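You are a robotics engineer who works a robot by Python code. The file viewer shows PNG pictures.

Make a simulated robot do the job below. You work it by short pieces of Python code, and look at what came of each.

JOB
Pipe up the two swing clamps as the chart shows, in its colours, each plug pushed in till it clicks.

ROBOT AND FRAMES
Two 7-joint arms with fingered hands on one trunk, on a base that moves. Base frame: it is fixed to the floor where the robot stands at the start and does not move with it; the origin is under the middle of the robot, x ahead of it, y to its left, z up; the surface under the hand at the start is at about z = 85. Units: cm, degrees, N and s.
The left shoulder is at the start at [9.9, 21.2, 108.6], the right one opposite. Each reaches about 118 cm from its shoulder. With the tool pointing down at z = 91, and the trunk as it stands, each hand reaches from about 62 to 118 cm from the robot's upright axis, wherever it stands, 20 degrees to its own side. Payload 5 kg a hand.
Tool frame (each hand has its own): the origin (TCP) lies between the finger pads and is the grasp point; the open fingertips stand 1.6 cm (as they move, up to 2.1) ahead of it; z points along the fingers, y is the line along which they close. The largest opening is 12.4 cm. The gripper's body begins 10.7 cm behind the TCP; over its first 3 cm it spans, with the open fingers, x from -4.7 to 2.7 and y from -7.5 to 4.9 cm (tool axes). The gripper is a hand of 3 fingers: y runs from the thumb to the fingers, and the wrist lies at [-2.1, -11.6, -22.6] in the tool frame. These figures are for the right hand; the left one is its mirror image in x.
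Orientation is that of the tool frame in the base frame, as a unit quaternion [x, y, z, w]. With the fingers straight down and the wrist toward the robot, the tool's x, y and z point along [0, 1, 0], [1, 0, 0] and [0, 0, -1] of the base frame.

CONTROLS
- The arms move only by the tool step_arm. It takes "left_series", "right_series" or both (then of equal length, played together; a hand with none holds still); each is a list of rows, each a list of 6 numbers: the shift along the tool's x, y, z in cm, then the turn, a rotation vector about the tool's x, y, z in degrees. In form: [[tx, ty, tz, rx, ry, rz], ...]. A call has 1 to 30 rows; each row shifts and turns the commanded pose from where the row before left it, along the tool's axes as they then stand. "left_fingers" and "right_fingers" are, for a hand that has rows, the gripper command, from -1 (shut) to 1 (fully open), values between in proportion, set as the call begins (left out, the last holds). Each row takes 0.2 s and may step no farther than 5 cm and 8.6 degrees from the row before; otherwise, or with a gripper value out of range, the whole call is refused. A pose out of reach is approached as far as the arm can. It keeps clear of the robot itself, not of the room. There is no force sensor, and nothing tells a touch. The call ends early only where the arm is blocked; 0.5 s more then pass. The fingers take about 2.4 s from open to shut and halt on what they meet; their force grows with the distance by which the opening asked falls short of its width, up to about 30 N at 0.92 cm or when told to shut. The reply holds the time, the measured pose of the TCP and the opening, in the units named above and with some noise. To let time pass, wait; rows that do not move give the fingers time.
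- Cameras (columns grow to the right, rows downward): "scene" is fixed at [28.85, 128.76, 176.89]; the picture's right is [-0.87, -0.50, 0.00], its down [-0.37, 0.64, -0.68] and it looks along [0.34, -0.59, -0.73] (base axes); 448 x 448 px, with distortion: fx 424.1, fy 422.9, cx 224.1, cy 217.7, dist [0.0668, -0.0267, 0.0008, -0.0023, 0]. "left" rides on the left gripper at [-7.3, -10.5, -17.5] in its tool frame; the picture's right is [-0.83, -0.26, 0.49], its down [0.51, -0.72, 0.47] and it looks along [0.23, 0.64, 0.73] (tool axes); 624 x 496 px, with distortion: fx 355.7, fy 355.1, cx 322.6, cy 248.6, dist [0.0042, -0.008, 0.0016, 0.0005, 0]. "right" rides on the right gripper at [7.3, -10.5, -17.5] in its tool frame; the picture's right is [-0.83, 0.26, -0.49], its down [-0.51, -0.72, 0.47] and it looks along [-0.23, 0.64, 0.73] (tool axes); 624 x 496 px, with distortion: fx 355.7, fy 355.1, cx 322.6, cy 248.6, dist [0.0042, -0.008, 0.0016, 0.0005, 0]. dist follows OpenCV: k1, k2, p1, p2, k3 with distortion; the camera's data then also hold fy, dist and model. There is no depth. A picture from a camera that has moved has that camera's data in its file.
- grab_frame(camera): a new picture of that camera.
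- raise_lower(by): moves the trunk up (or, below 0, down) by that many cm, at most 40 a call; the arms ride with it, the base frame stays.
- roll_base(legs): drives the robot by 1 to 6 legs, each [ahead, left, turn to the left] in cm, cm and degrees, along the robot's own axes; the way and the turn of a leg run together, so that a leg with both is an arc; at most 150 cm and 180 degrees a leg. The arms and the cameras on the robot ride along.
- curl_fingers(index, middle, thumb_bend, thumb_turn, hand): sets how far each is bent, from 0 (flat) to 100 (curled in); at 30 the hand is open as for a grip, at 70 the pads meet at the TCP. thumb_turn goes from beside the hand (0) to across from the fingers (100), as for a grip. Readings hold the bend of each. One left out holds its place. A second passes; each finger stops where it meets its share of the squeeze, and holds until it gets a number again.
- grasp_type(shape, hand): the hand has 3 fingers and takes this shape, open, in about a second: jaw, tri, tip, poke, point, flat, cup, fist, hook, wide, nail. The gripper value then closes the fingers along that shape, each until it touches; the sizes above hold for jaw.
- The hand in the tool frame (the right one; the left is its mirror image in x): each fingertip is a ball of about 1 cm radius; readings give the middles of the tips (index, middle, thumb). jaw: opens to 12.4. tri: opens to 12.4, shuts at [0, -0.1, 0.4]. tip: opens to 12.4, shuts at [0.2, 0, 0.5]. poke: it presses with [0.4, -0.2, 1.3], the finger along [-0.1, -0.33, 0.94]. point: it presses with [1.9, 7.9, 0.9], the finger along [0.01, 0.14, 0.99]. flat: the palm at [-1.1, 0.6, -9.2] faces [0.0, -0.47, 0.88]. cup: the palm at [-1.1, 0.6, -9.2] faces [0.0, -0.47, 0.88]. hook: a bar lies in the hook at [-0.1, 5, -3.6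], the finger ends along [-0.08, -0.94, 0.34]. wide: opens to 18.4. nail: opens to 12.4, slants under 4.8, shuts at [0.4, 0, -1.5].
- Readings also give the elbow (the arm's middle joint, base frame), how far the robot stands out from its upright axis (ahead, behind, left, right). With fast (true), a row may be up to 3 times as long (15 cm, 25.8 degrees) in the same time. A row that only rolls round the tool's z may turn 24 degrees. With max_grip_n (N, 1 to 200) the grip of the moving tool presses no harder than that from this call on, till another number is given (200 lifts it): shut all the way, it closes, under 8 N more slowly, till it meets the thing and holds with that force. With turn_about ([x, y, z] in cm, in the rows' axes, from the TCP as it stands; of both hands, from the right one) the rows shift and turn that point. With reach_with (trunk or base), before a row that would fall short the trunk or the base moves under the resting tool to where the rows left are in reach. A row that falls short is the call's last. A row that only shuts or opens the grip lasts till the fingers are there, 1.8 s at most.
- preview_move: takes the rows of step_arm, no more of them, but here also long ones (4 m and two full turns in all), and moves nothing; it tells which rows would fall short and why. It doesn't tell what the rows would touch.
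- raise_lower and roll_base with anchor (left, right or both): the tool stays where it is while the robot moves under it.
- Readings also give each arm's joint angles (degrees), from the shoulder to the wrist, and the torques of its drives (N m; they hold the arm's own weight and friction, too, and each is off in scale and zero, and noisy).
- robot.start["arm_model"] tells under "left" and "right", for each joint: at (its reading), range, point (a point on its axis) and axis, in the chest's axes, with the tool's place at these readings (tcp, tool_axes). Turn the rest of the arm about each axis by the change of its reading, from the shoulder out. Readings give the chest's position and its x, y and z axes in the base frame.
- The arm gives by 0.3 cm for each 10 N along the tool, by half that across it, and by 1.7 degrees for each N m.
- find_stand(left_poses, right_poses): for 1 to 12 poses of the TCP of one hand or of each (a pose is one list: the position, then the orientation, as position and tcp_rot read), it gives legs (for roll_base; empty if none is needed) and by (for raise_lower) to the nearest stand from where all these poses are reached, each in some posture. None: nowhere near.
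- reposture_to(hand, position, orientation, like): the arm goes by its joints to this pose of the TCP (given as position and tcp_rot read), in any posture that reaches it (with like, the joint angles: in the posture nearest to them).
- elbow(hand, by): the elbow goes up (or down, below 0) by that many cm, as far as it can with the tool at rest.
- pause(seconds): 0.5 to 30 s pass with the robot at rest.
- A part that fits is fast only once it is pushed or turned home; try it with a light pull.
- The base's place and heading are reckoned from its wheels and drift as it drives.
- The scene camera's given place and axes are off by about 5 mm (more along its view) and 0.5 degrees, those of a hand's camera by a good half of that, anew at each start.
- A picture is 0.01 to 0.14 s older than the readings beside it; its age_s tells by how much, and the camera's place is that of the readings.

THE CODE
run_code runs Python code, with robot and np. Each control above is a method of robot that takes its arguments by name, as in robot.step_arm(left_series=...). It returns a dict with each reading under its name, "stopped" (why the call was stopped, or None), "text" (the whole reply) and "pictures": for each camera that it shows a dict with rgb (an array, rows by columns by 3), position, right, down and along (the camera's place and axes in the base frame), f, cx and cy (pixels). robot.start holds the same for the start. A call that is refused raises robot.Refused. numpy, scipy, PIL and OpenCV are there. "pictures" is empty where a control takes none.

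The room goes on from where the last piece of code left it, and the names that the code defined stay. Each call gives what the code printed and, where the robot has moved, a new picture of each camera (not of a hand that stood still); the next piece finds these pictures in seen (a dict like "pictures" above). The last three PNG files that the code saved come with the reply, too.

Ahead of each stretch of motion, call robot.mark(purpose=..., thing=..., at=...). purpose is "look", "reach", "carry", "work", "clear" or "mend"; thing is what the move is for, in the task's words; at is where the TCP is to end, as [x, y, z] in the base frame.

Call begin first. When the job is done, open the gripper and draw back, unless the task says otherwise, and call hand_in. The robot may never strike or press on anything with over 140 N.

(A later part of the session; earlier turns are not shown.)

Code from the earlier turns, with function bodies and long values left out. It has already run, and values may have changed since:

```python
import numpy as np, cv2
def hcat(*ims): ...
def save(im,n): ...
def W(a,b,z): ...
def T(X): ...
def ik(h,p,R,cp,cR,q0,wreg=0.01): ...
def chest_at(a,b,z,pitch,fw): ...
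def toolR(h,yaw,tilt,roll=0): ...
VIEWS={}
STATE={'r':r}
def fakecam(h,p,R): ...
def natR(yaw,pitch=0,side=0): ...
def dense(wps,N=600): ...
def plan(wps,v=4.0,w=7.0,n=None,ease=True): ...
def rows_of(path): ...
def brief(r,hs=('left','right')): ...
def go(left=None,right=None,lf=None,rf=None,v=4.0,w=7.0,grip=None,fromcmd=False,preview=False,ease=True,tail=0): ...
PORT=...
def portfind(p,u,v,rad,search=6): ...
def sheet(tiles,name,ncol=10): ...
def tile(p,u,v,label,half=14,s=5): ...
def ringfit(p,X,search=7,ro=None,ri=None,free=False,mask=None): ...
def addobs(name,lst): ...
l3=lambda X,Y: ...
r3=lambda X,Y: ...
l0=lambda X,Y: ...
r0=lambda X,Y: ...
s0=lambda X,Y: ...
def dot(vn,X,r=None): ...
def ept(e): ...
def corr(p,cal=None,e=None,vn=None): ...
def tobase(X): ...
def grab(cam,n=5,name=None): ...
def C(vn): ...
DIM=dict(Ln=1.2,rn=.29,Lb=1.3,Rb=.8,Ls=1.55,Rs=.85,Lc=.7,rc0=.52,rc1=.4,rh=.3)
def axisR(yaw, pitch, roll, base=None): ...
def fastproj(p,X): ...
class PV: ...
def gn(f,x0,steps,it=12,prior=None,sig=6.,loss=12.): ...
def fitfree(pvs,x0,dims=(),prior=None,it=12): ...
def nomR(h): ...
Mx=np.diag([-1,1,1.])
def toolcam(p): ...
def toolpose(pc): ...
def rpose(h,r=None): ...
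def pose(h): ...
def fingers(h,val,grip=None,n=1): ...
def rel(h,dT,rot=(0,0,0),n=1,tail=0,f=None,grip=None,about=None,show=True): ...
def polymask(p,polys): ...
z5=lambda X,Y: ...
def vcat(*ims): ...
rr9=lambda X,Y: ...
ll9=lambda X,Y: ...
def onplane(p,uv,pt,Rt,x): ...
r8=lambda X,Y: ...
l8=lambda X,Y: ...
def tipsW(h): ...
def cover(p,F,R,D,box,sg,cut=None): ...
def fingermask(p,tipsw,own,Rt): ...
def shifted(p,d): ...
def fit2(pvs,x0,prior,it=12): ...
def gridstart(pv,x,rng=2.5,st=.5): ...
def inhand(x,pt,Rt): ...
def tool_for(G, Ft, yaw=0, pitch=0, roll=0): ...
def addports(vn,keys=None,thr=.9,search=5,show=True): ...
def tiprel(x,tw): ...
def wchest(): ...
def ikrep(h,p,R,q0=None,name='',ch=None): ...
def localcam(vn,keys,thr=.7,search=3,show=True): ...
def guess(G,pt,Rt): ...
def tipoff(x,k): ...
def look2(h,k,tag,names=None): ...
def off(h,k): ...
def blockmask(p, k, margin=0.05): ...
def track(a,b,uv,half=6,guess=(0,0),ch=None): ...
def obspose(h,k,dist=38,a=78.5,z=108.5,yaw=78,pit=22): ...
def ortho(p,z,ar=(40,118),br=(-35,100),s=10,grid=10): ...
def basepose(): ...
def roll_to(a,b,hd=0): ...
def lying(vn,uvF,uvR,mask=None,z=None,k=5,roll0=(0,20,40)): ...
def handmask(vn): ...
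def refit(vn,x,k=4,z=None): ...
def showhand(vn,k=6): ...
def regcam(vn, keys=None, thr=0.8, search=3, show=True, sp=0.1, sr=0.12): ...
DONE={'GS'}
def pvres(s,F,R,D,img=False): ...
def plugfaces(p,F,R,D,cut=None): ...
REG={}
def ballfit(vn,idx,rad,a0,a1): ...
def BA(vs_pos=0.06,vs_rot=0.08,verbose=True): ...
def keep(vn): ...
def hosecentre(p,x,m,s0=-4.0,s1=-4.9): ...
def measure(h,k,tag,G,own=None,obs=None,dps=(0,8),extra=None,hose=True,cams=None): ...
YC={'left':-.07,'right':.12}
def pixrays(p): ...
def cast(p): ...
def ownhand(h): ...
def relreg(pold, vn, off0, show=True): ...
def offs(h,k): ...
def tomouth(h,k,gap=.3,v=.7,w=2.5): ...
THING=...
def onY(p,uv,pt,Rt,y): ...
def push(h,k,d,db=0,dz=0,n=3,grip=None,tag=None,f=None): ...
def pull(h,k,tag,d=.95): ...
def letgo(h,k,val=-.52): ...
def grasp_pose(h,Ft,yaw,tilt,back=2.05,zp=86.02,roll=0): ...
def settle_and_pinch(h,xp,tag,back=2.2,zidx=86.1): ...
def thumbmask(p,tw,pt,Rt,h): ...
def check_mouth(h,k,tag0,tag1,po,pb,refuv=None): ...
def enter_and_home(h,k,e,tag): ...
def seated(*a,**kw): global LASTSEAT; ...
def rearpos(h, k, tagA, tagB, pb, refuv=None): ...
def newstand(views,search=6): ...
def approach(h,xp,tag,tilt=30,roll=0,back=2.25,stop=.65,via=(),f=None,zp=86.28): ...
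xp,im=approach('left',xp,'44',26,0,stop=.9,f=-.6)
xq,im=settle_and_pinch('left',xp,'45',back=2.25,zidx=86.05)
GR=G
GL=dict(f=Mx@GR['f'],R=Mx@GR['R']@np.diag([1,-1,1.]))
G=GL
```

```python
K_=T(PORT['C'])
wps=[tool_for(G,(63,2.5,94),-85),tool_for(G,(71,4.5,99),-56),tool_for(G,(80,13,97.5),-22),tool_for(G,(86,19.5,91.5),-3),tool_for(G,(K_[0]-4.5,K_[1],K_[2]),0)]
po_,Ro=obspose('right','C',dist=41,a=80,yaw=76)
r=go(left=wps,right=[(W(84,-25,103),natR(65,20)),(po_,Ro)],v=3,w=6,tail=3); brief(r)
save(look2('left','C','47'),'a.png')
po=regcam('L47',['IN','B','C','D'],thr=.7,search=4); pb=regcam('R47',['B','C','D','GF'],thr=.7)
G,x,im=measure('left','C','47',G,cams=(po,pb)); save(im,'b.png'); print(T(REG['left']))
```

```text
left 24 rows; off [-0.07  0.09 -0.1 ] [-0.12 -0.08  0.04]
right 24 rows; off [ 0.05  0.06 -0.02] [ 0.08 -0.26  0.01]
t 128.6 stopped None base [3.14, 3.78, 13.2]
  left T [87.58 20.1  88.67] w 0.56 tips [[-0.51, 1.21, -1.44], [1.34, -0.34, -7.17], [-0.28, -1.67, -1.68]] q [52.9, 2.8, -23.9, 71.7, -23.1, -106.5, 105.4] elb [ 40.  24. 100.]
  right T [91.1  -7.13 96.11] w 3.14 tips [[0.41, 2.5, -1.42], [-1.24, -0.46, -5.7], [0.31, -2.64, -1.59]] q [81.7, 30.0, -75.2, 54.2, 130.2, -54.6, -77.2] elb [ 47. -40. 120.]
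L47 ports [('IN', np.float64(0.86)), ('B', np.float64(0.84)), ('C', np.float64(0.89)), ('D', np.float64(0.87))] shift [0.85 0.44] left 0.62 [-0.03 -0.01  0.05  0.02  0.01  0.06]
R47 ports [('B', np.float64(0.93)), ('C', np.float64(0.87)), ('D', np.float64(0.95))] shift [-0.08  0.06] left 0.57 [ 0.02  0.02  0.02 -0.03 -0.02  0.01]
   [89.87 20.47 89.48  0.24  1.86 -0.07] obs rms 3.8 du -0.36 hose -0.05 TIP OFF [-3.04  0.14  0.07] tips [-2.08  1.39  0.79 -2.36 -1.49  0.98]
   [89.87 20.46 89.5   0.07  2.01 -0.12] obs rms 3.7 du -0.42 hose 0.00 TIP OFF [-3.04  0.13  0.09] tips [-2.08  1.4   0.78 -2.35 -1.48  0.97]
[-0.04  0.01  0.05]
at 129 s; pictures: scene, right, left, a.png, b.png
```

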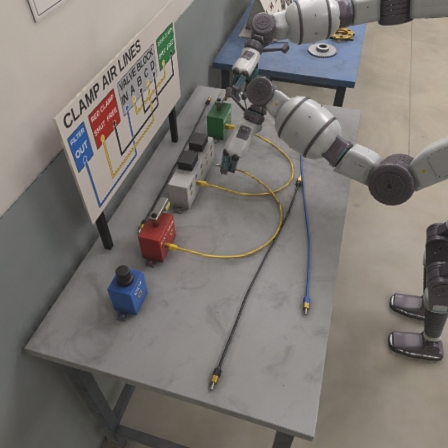

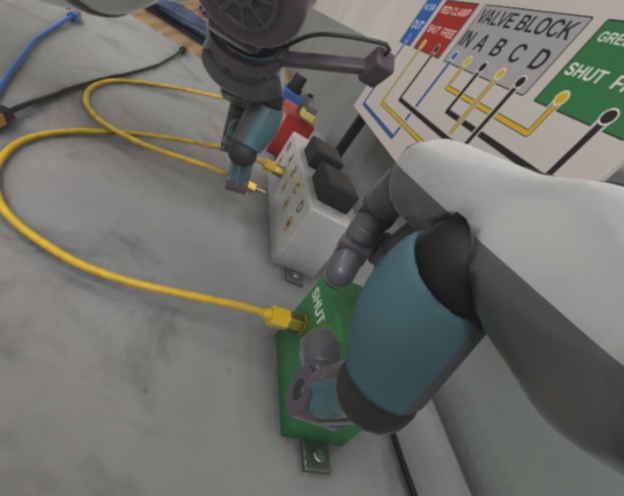

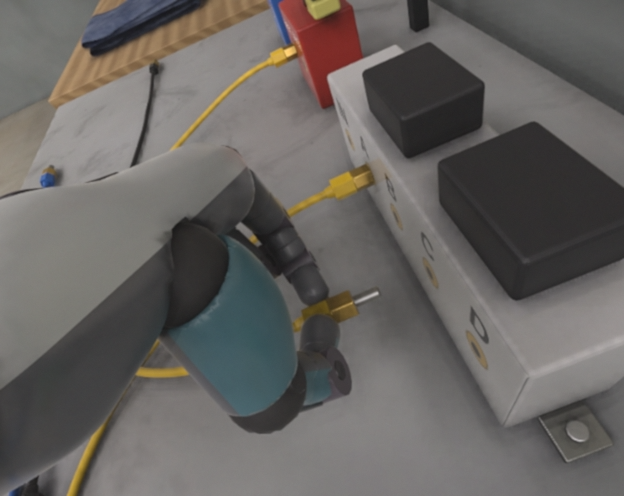

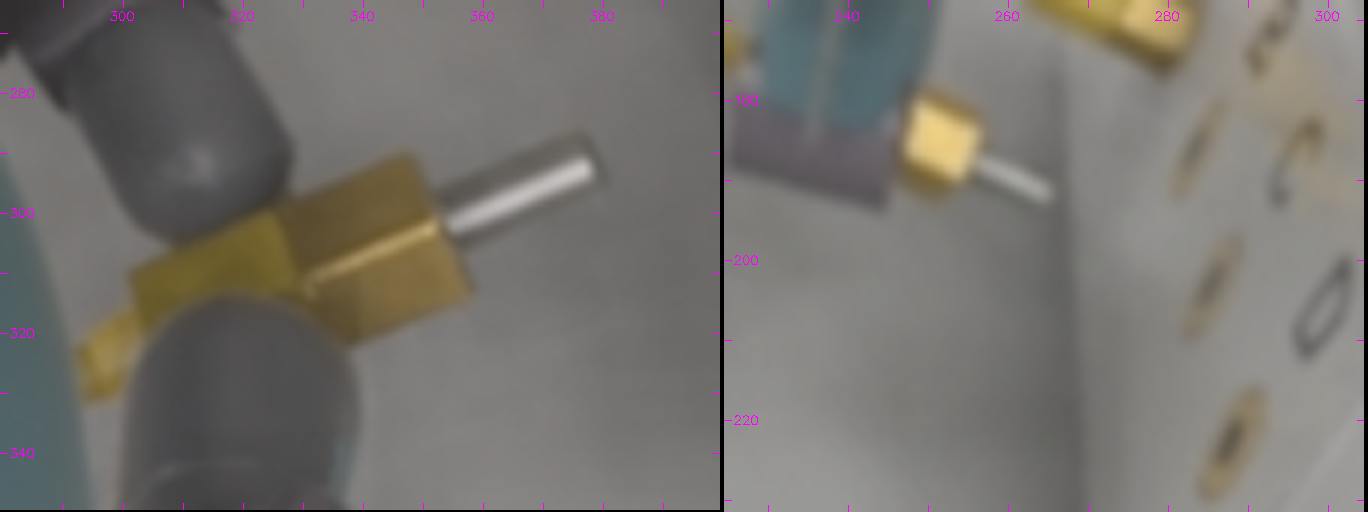

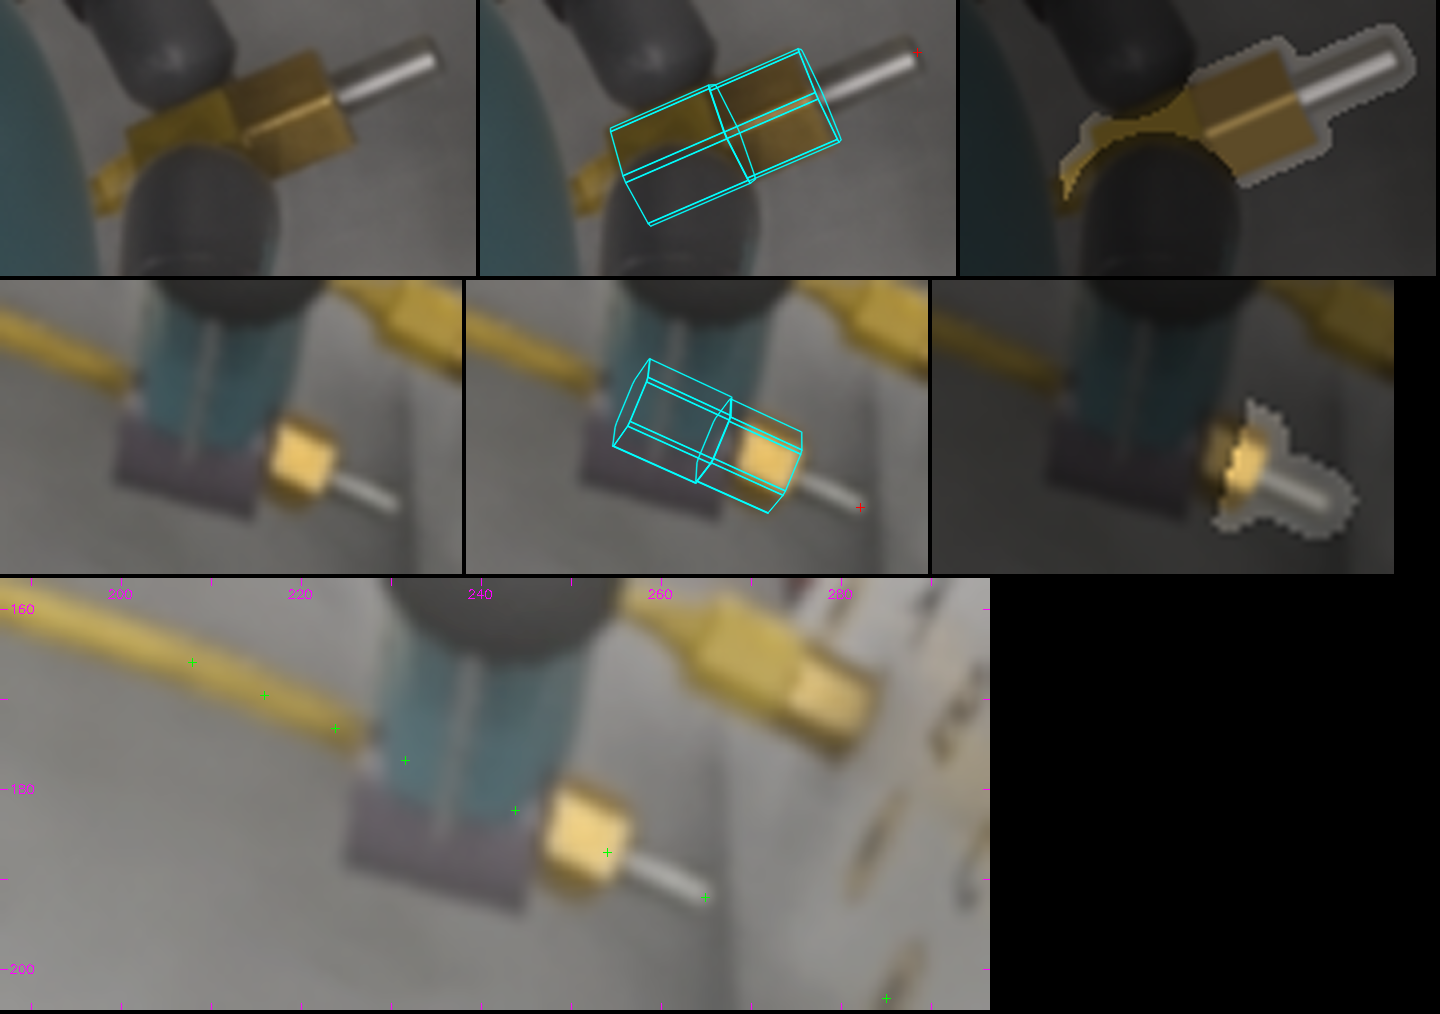

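```python
r=tomouth('left','C',v=.8); look2('left','C','48')
e,im=check_mouth('left','C','47','48',po,pb,refuv=(312,197)); save(im,'a.png'); print(e)
```

```text
left 9 rows; off [ 0.07 -0.16  0.15] [-0.04 -0.    0.02]
predicted tip off [-0.23 -0.16  0.15] [57.6, 1.7, -24.0, 64.0, -21.8, -105.1, 105.1] [41.72, -2.03, 2.11, 15.23, -1.55, 0.39, 0.18]
read pose: tip off [-0.23 -0.16  0.15] angles [ 0.08 -0.01] | side view px [-0.47 -0.6 ] ref [-0.1  -0.14] -> extra dz 0.04 (or db 0.09)
[-0.23 -0.16  0.19]
at 131 s; pictures: scene, left, a.png
```

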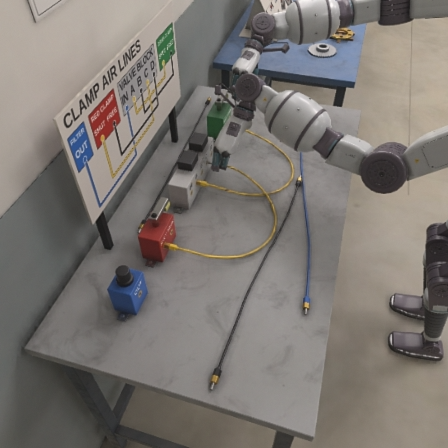

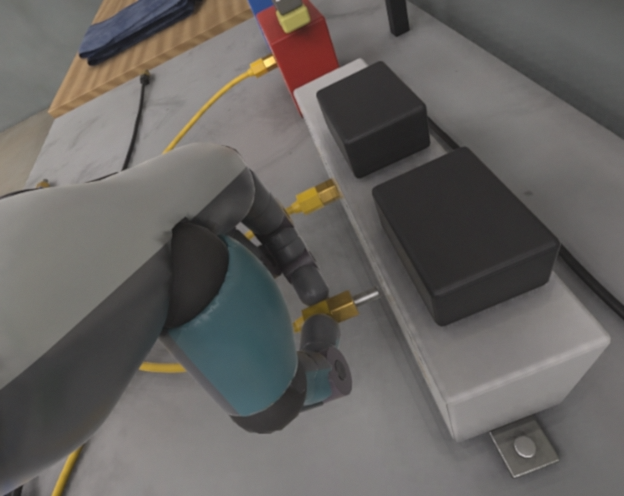

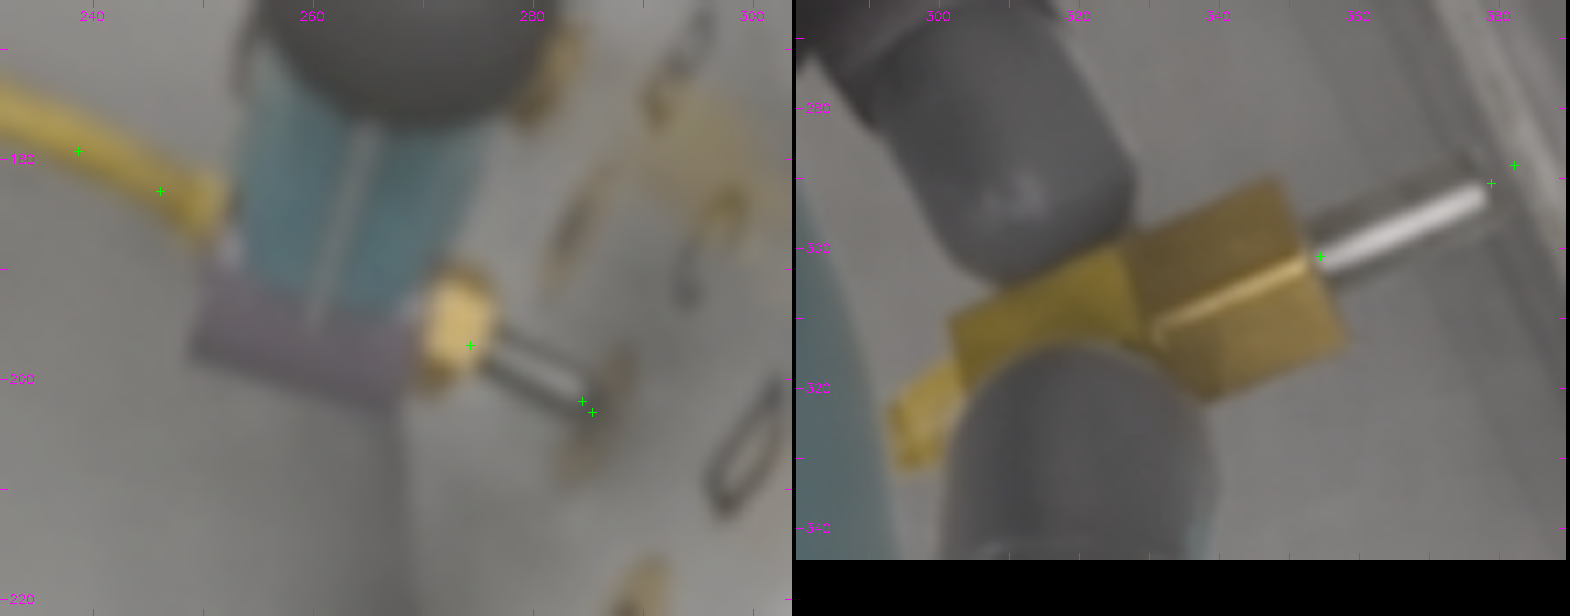

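```python
def trim(h,k,e,tol=.1):
    extra=e-offs(h,k)
    for i in range(2):
        if np.hypot(e[1],e[2])<=tol: break
        rel(h,(0,-e[1]*.85,-e[2]*.85),tail=2); e=offs(h,k)+extra; print('trimmed',e)
    return e
e=trim('left','C',e)
if np.hypot(e[1],e[2])<.13: save(enter_and_home('left','C',e*[1,.7,.7],'49'),'a.png')
```

```text
t 131.2 None moved [-0.09  0.17 -0.17] turn [ 0.06  0.03 -0.03] now [90.34 20.52 88.66] w 0.56 tips [-0.51, 1.21, -1.44] [-0.28, -1.67, -1.68]
trimmed [-0.33  0.01  0.02]
t 132.7 None moved [ 0.79  0.07 -0.12] turn [-0.07  0.02 -0.13] now [91.13 20.58 88.54] w 0.56 tips [-0.51, 1.21, -1.44] [-0.27, -1.57, -1.59]
  by hand pose [ 0.46  0.07 -0.14] torques [44.34, -2.36, 2.55, 14.88, -1.92, 1.21, 0.49]
   L49a F - port [-1.15 -0.02  0.01] angles [-0.85  0.1   0.74] rms 6.0 tips [-2.    1.46  0.64 -2.23 -1.32  0.74]
depth 0.37 slip 0.09 wrist torque change 0.94
t 134.8 None moved [1.46 0.03 0.29] turn [-0.   -0.18  0.4 ] now [92.59 20.62 88.83] w 0.38 tips [-0.51, 1.21, -1.44] [0.01, -1.58, -1.63]
  by hand pose [1.92 0.12 0.16] torques [50.93, -1.87, 2.39, 17.09, -2.36, 5.12, 0.83]
   L49 F - port [-0.83 -0.13  0.  ] angles [  8.26  -0.36 -21.61] rms 5.7 tips [-0.62  1.74  0.93 -1.55 -0.95  1.  ]
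at 135 s; pictures: scene, left, a.png
```

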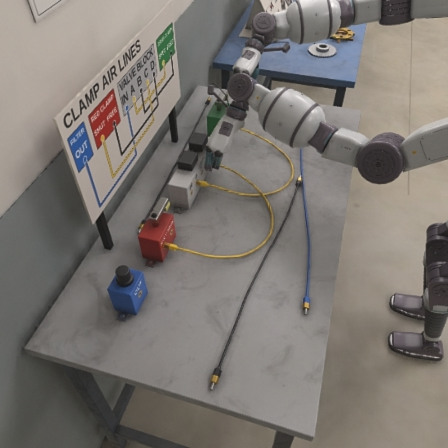

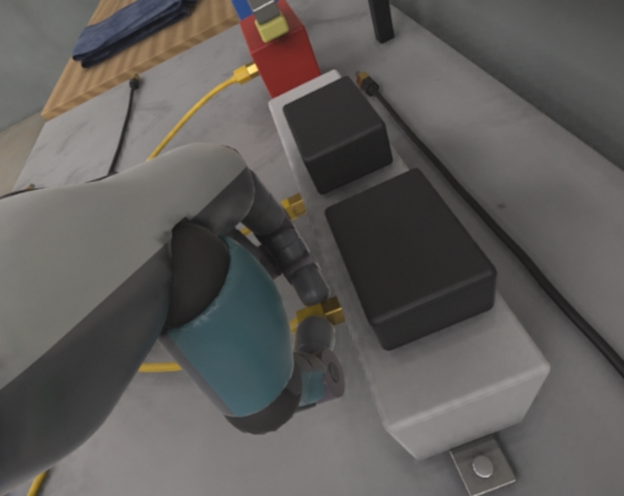

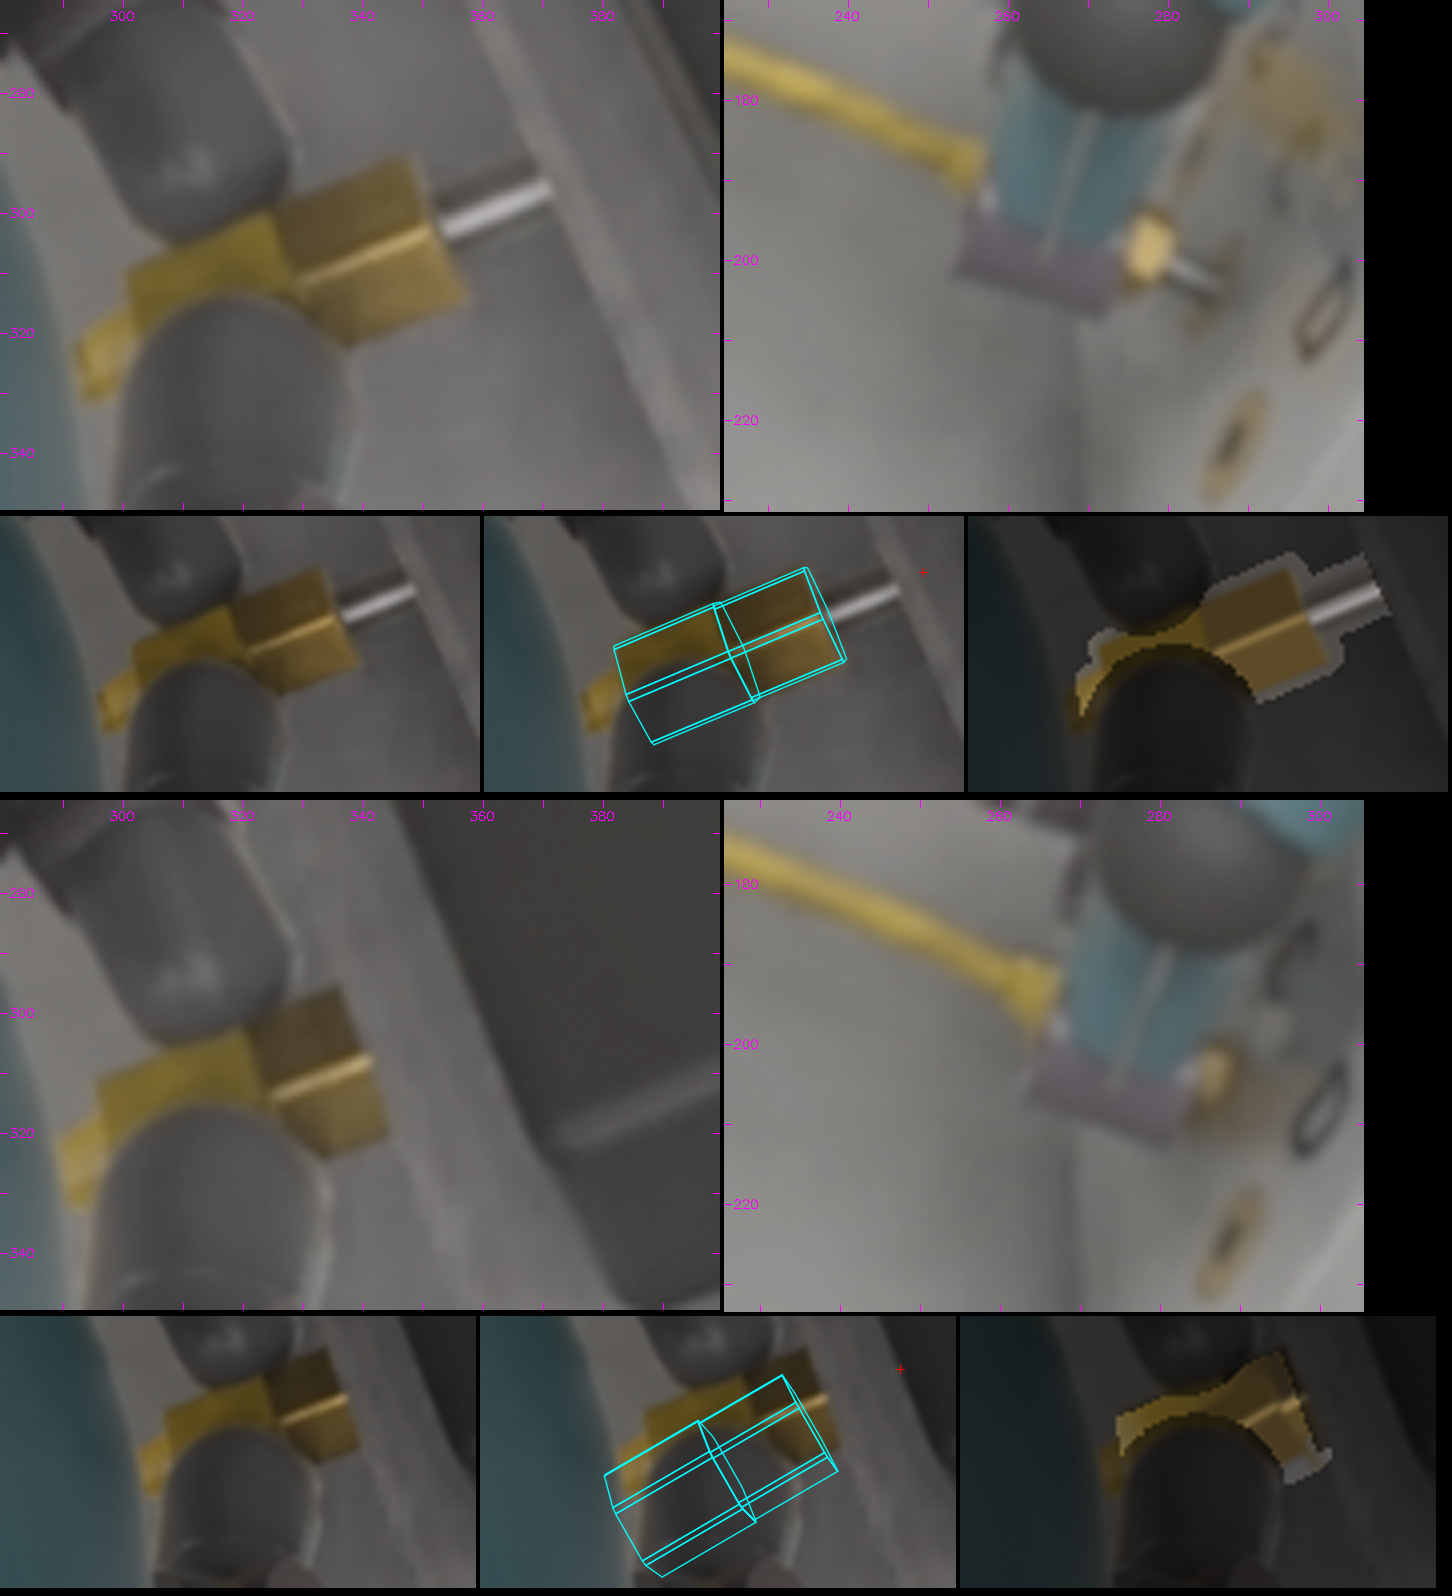

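```python
def seated(vn,k,x0=None,k_=4,back=0,off=np.zeros(3)):
    global LASTSEAT
    p=corr(VIEWS[vn],vn=np.r_[off,0,0,0]); h=p['cam']; pt,Rt=toolpose(p); tw=np.array(VIEWS[vn]['r'][h+'_fingertips'])[[0,2]]@Rt.T+pt; X=T(PORT[k])
    m=fingermask(p,tw,True,Rt)&blockmask(p,k,.2); xg=guess(G,pt,Rt); x=xg.copy(); x[0]-=.25
    pv=PV(p,W(*x[:3]),axisR(*x[3:]),mask=m,pad=5)
    x[:2]+=min(((pv.res(W(x[0]+i,x[1]+j,x[2]),axisR(*x[3:]),DIM)**2).mean(),i,j) for i in np.arange(-.4,.41,.08) for j in (-.08,0,.08))[1:]
    pv=PV(p,W(*x[:3]),axisR(*x[3:]),mask=m,pad=3.5)
    o=fitfree([pv],x,prior=lambda y:np.array([(y[2]-xg[2])/.01,(y[4]-xg[4])/.1,y[3]/.3,(y[5]-xg[5])/.5]),it=8); x=o[0]
    print('  ',vn,'F - port',x[:3]-X,'angles',x[3:6],'rms %.1f'%o[3],'tips',tiprel(x,tw).ravel()); LASTSEAT=(x,pv.show(W(*x[:3]),axisR(*x[3:6]),k=k_)); return LASTSEAT
x,i0=seated('L49','C',off=REG['left'])
im2=pull('left','C','50',1.05); rearpos('left','C','49','50',pb,refuv=(312,197)); save(vcat(i0,im2),'a.png')
```

```text
L49 F - port [-0.    0.07  0.16] angles [-1.05  0.04  0.55] rms 4.0 tips [-1.71  1.4   0.77 -2.19 -1.4   0.85]
t 136.2 None moved [-0.12 -0.01 -0.2 ] turn [-0.02  0.06 -0.24] now [92.46 20.61 88.63] w 0.34 tips [-0.62, 1.05, -1.35] [-0.12, -1.67, -1.61]
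  by hand pose [ 1.8   0.1  -0.04] torques [39.87, -2.46, 1.88, 13.11, -1.0, -1.47, -0.05]
   L50 F - port [ 0.02  0.07 -0.04] angles [-0.36  0.01  0.38] rms 4.3 tips [-1.71  1.26  0.71 -2.23 -1.46  0.86]
rear moved 0.09 cm [-0.11 -1.86] [-0.12 -3.27]
at 136 s; pictures: scene, a.png
```

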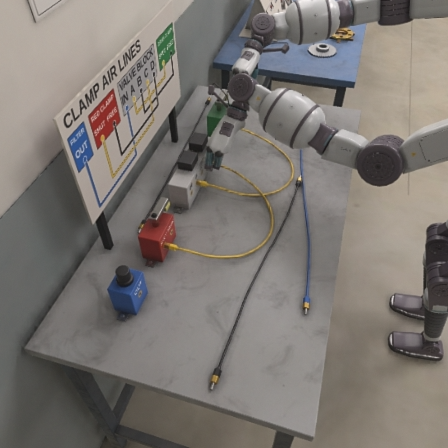

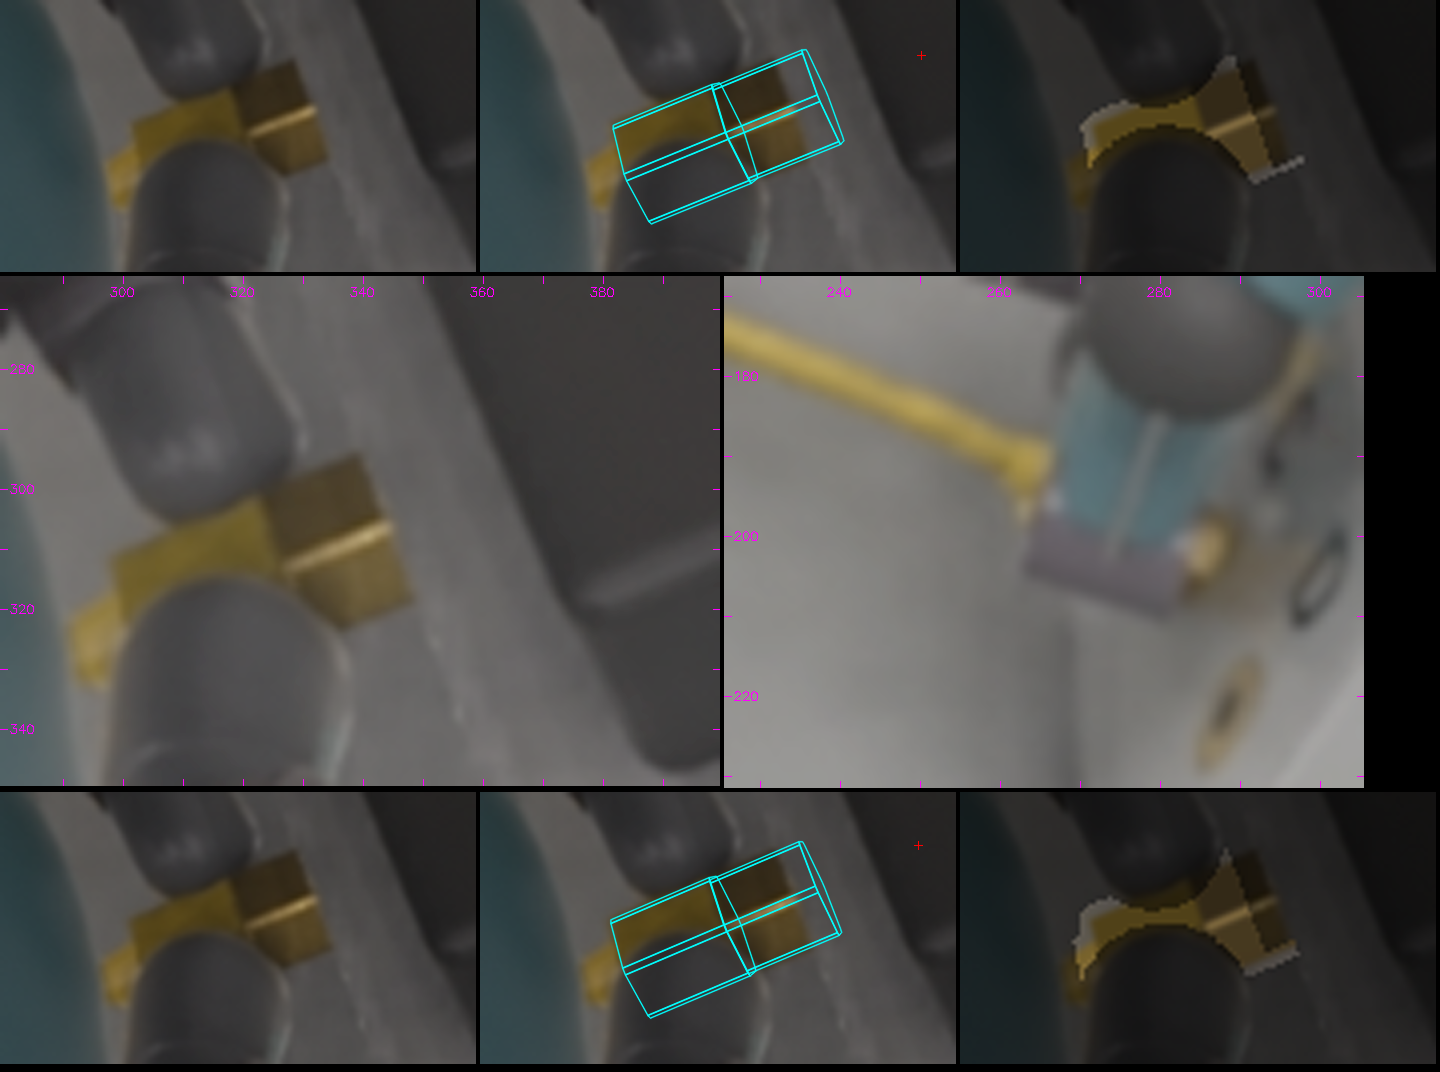

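```python
DONE.add('C'); GL=G
p44=corr(VIEWS['L46']); xb,im=lying('L46',(438,211),(413,220),roll0=(0,),z=85.85)
w0=letgo('left','C')
pg,Rg=grasp_pose('left',xb[:2],xb[3],30,back=2.25,zp=86.28)
robot.mark(purpose='reach',thing='right plug of the blue hose',at=tobase(pg))
xp,im2=approach('left',xb,'51',30,0,stop=.9,via=[w0,(W(85,17,97),toolR('left',-14,18)),(W(74,4,95),toolR('left',-58,27))]); save(vcat(im,im2),'a.png')
grab('scene',8,'S51'); save(ortho(corr(VIEWS['S51']),85.7),'b.png')
```

```text
L46 lying [ 68.03  -7.06  85.85 -82.19   0.    -1.27] rms 4.4
open 3.16
left 23 rows; off [ 0.2   0.03 -0.18] [0.29 0.2  0.42]
t 142.7 stopped None base [3.14, 3.78, 13.2]
  left T [67.86 -5.72 85.52] w 3.11 tips [[-0.39, 2.5, -1.49], [1.34, -0.41, -5.6], [-0.24, -2.61, -1.55]] q [31.9, 16.9, -40.0, 108.5, 9.6, -67.2, 65.3] elb [24. 36. 91.]
L51 plug [ 68.21  -7.22  85.85 -82.05   0.    -0.98] rms 4.1 tips [-2.37  2.65  1.12 -2.51 -2.46  1.1 ]
at 143 s; pictures: scene, left, a.png, b.png
```

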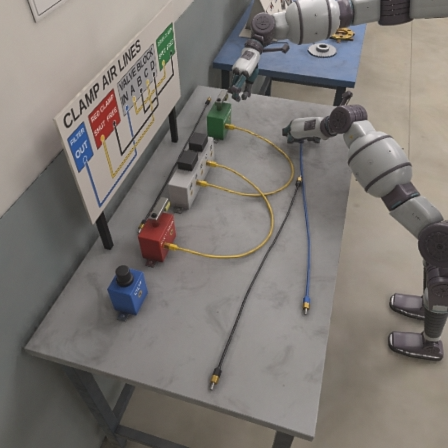

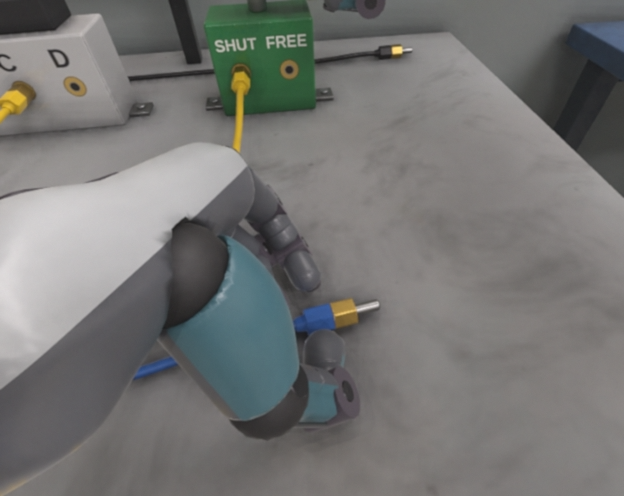

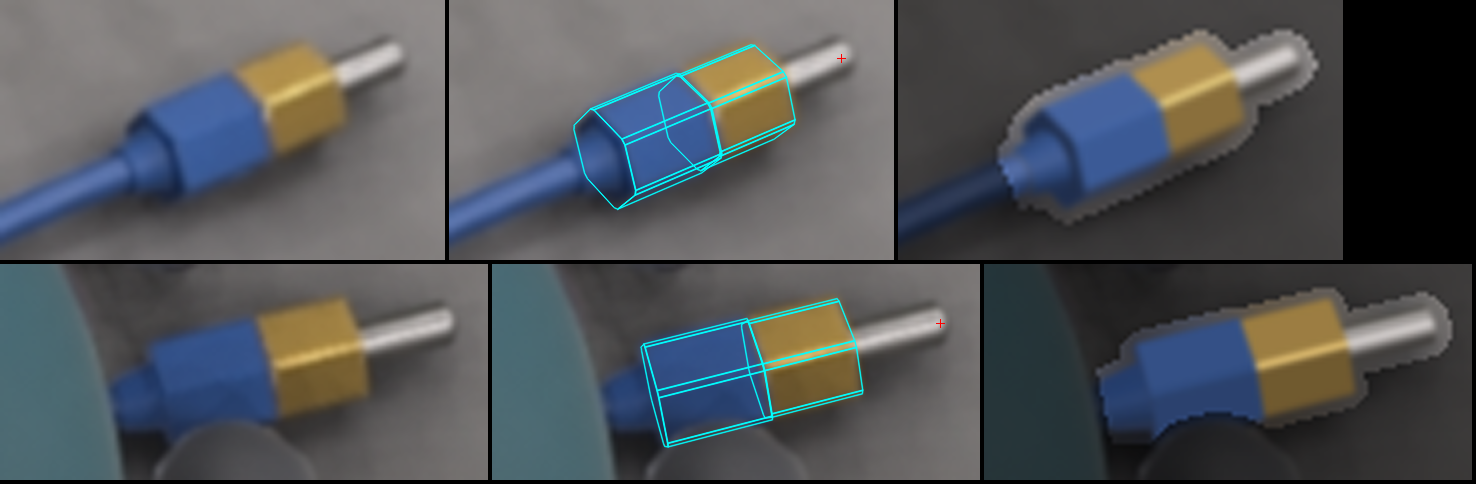

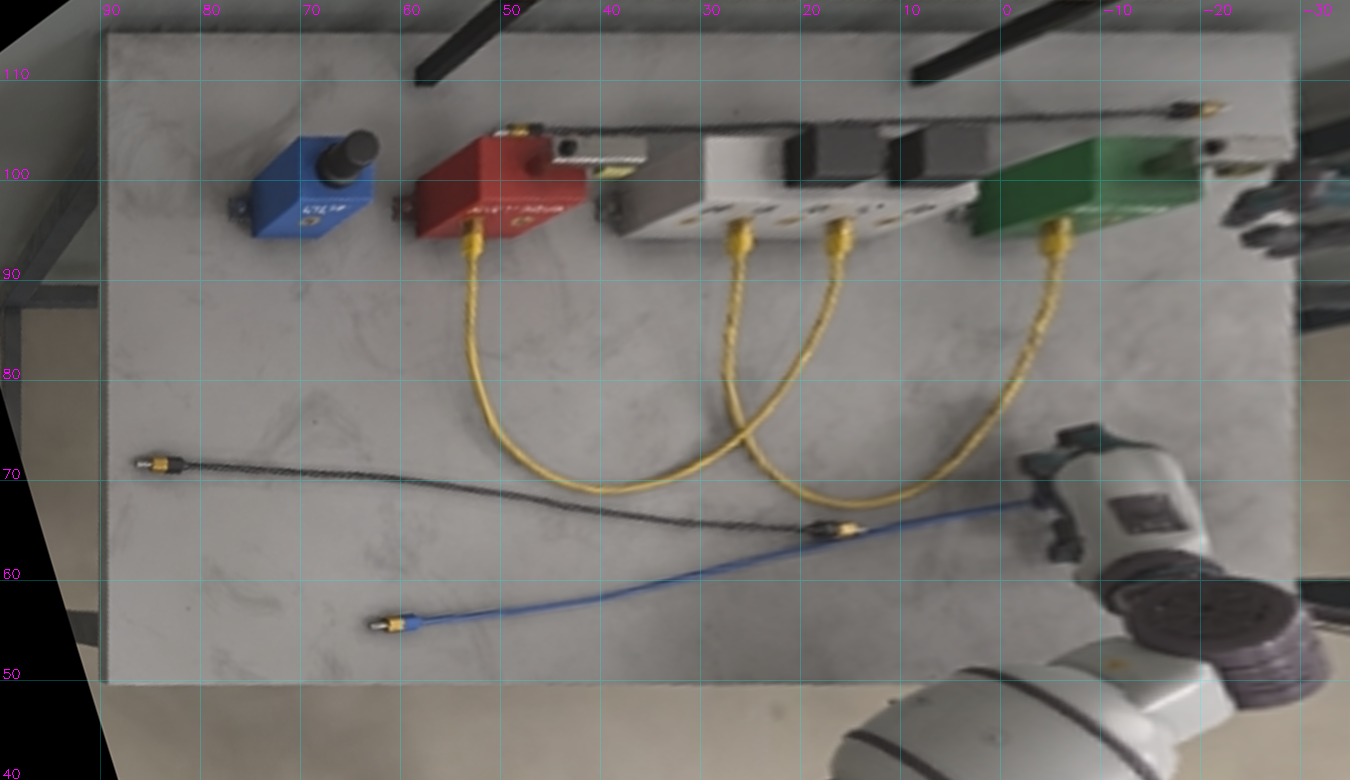

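```python
def lift_firm(h,k,tag0,tag,d=(0,0,2.4)):
    robot.mark(purpose='carry',thing=THING[k].replace('push the ','').replace('into','to'),at=tobase(PORT[k]+W(-2,0,-.8)))
    rel(h,d,n=3,tail=0); r=fingers(h,-1,grip=16,n=2); H=h[0].upper(); grab(h,6,H+tag); return hcat(showhand(H+tag0),showhand(H+tag))
xq,im=settle_and_pinch('left',xp,'52',back=2.25,zidx=86.08)
tp=np.array(STATE['r']['left_fingertips'])
if 2.85<np.linalg.norm(tp[0]-tp[2])<3.6: im=vcat(im,lift_firm('left','IN','52','53'))
save(im,'a.png')
```

```text
move [-0.14 -0.21 -0.77]
t 143.5 None moved [-0.26 -0.08 -0.57] turn [-0.06 -0.03  0.01] now [67.83 -5.34 84.91] w 3.11 tips [-0.39, 2.5, -1.49] [-0.24, -2.61, -1.55]
[[70.25 -4.59 86.4 ]
 [65.17 -5.16 86.38]] [24.48, -1.57, 5.8, 15.21, -0.68, 1.58, 0.2]
L52a plug [ 68.06  -7.19  85.85 -82.42   0.    -0.55] rms 4.0 tips [-2.29  2.51  0.55 -2.39 -2.6   0.53]
t 145.3 stopped None base [3.14, 3.78, 13.2]
  left T [67.72 -5.83 84.86] w 0.66 tips [[-0.51, 1.15, -1.31], [1.31, -0.42, -6.26], [-0.27, -1.77, -1.62]] q [31.5, 16.7, -40.2, 108.0, 9.2, -66.5, 65.3] elb [24. 35. 92.]
L52 plug [ 67.63  -7.3   85.85 -84.89   0.    -0.06] rms 4.8 tips [-2.21  1.5   0.48 -2.41 -1.43  0.63]
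tip distance 2.95
t 146.3 None moved [ 0.11 -0.08  2.39] turn [-0.07 -0.07  0.02] now [67.93 -5.41 87.34] w 0.66 tips [-0.51, 1.15, -1.31] [-0.27, -1.77, -1.62]
t 147.1 stopped None base [3.14, 3.78, 13.2]
  left T [67.73 -5.85 87.29] w 0.61 tips [[-0.56, 1.15, -1.4], [1.29, -0.35, -6.96], [-0.27, -1.77, -1.62]] q [32.7, 17.0, -40.1, 110.2, 10.1, -69.4, 65.8] elb [25. 36. 92.]
at 147 s; pictures: scene, left, a.png
```

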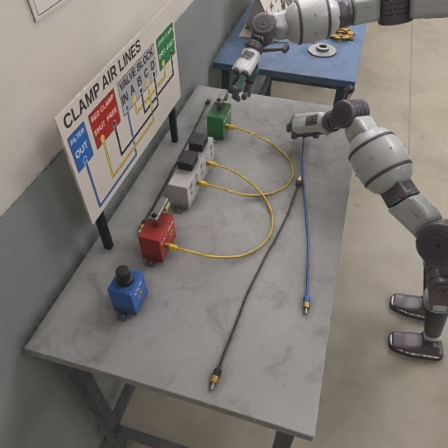

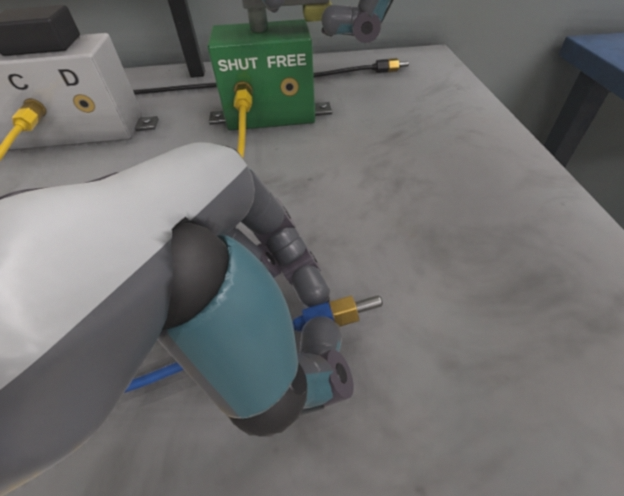

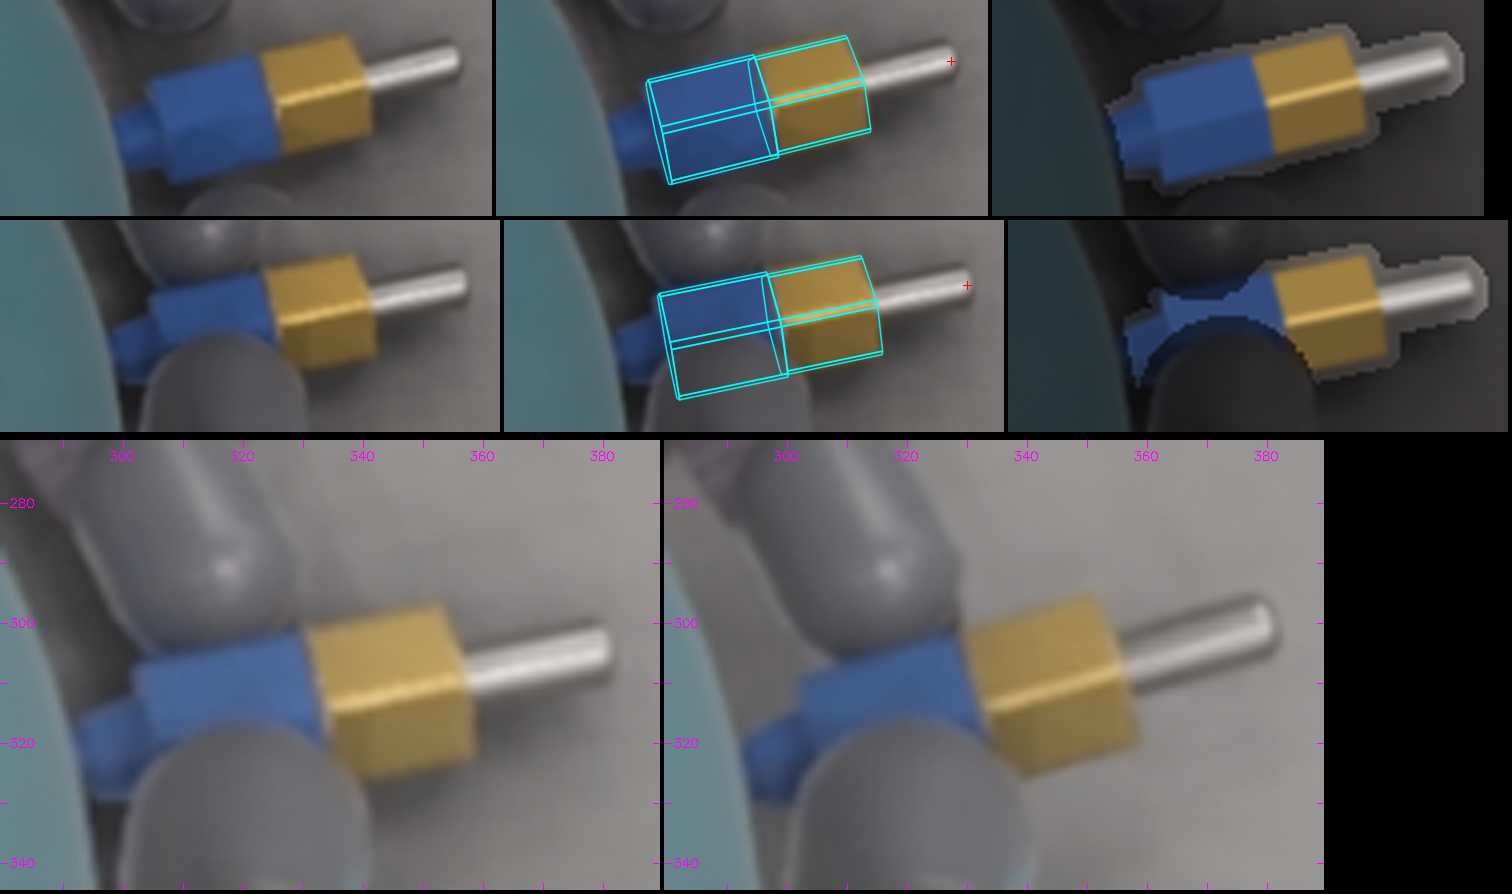

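```python
import inspect, time
print(THING, DIM, REG, YC)
print(G)
for h in ('left','right'): p,R=pose(h); print(h,T(p),R)
```

```text
{'A': 'push the yellow plug into port A', 'B': 'push the black plug into port B', 'C': 'push the yellow plug into port C', 'D': 'push the black plug into port D', 'IN': 'push the blue plug into port IN', 'F': 'push the blue plug into OUT of the filter', 'RS': 'push the yellow plug into SHUT of the red clamp', 'RF': 'push the black plug into FREE of the red clamp', 'GF': 'push the black plug into FREE of the green clamp'} {'Ln': 1.52, 'rn': 0.29, 'Lb': 1.38, 'Rb': 0.82, 'Ls': 1.55, 'Rs': 0.86, 'Lc': 0.6, 'rc0': 0.49, 'rc1': 0.37, 'rh': 0.3} {'right': array([-0.02,  0.19, -0.05]), 'left': array([-0.04, -0.  ,  0.05])} {'left': -0.07, 'right': 0.12}
{'f': array([-2.38, -0.19, -0.25]), 'R': array([[-0.98, -0.  , -0.21],
       [-0.  ,  1.  ,  0.  ],
       [ 0.21,  0.  , -0.98]])}
left [67.92 -5.4  87.31] [[-0.33  0.93  0.19]
 [ 0.8   0.37 -0.46]
 [-0.5  -0.   -0.87]]
right [91.09 -6.51 96.22] [[-1.    0.    0.01]
 [ 0.    0.93  0.38]
 [-0.    0.38 -0.93]]
at 147 s; pictures: none, as the robot has not moved
```

```python
ps=grab('scene',6,'S54'); 
save(cv2.resize(ps['rgb'],None,fx=2,fy=2,interpolation=cv2.INTER_CUBIC),'a.png')
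save(ortho(C('S54'),85.7,s=7),'b.png')
grab('left',3,'Lx'); grab('right',3,'Rx'); save(hcat(VIEWS['Lx']['rgb'],VIEWS['Rx']['rgb']),'c.png')
X=T(PORT['IN'])
for ro in (0,6,-6):
    p,R=tool_for(G,(X[0]-4.5,X[1],X[2]),0,0,ro); print(ro,T(p),'tool y',T(R[:,1]),'tool z',T(R[:,2]))
print(guess(G,*pose('left')))
print(STATE['r']['left_fingertips'],STATE['r']['left_joint angles'],basepose())
```

```text
0 [87.66 34.91 88.72] tool y [-0.  1. -0.] tool z [ 0.21  0.   -0.98]
6 [87.66 34.98 88.75] tool y [-0.    0.99  0.1 ] tool z [ 0.21  0.1  -0.97]
-6 [87.66 34.83 88.71] tool y [-0.    0.99 -0.1 ] tool z [ 0.21 -0.1  -0.97]
[ 68.01  -7.35  88.71 -81.75  17.94  -0.03]
[[-0.56, 1.15, -1.4], [1.29, -0.35, -6.96], [-0.27, -1.77, -1.62]] [32.7, 17.0, -40.1, 110.2, 10.1, -69.4, 65.8] (array([3.95, 3.15]), np.float64(-0.33674318248933766))
at 147 s; pictures: a.png, b.png, c.png
```

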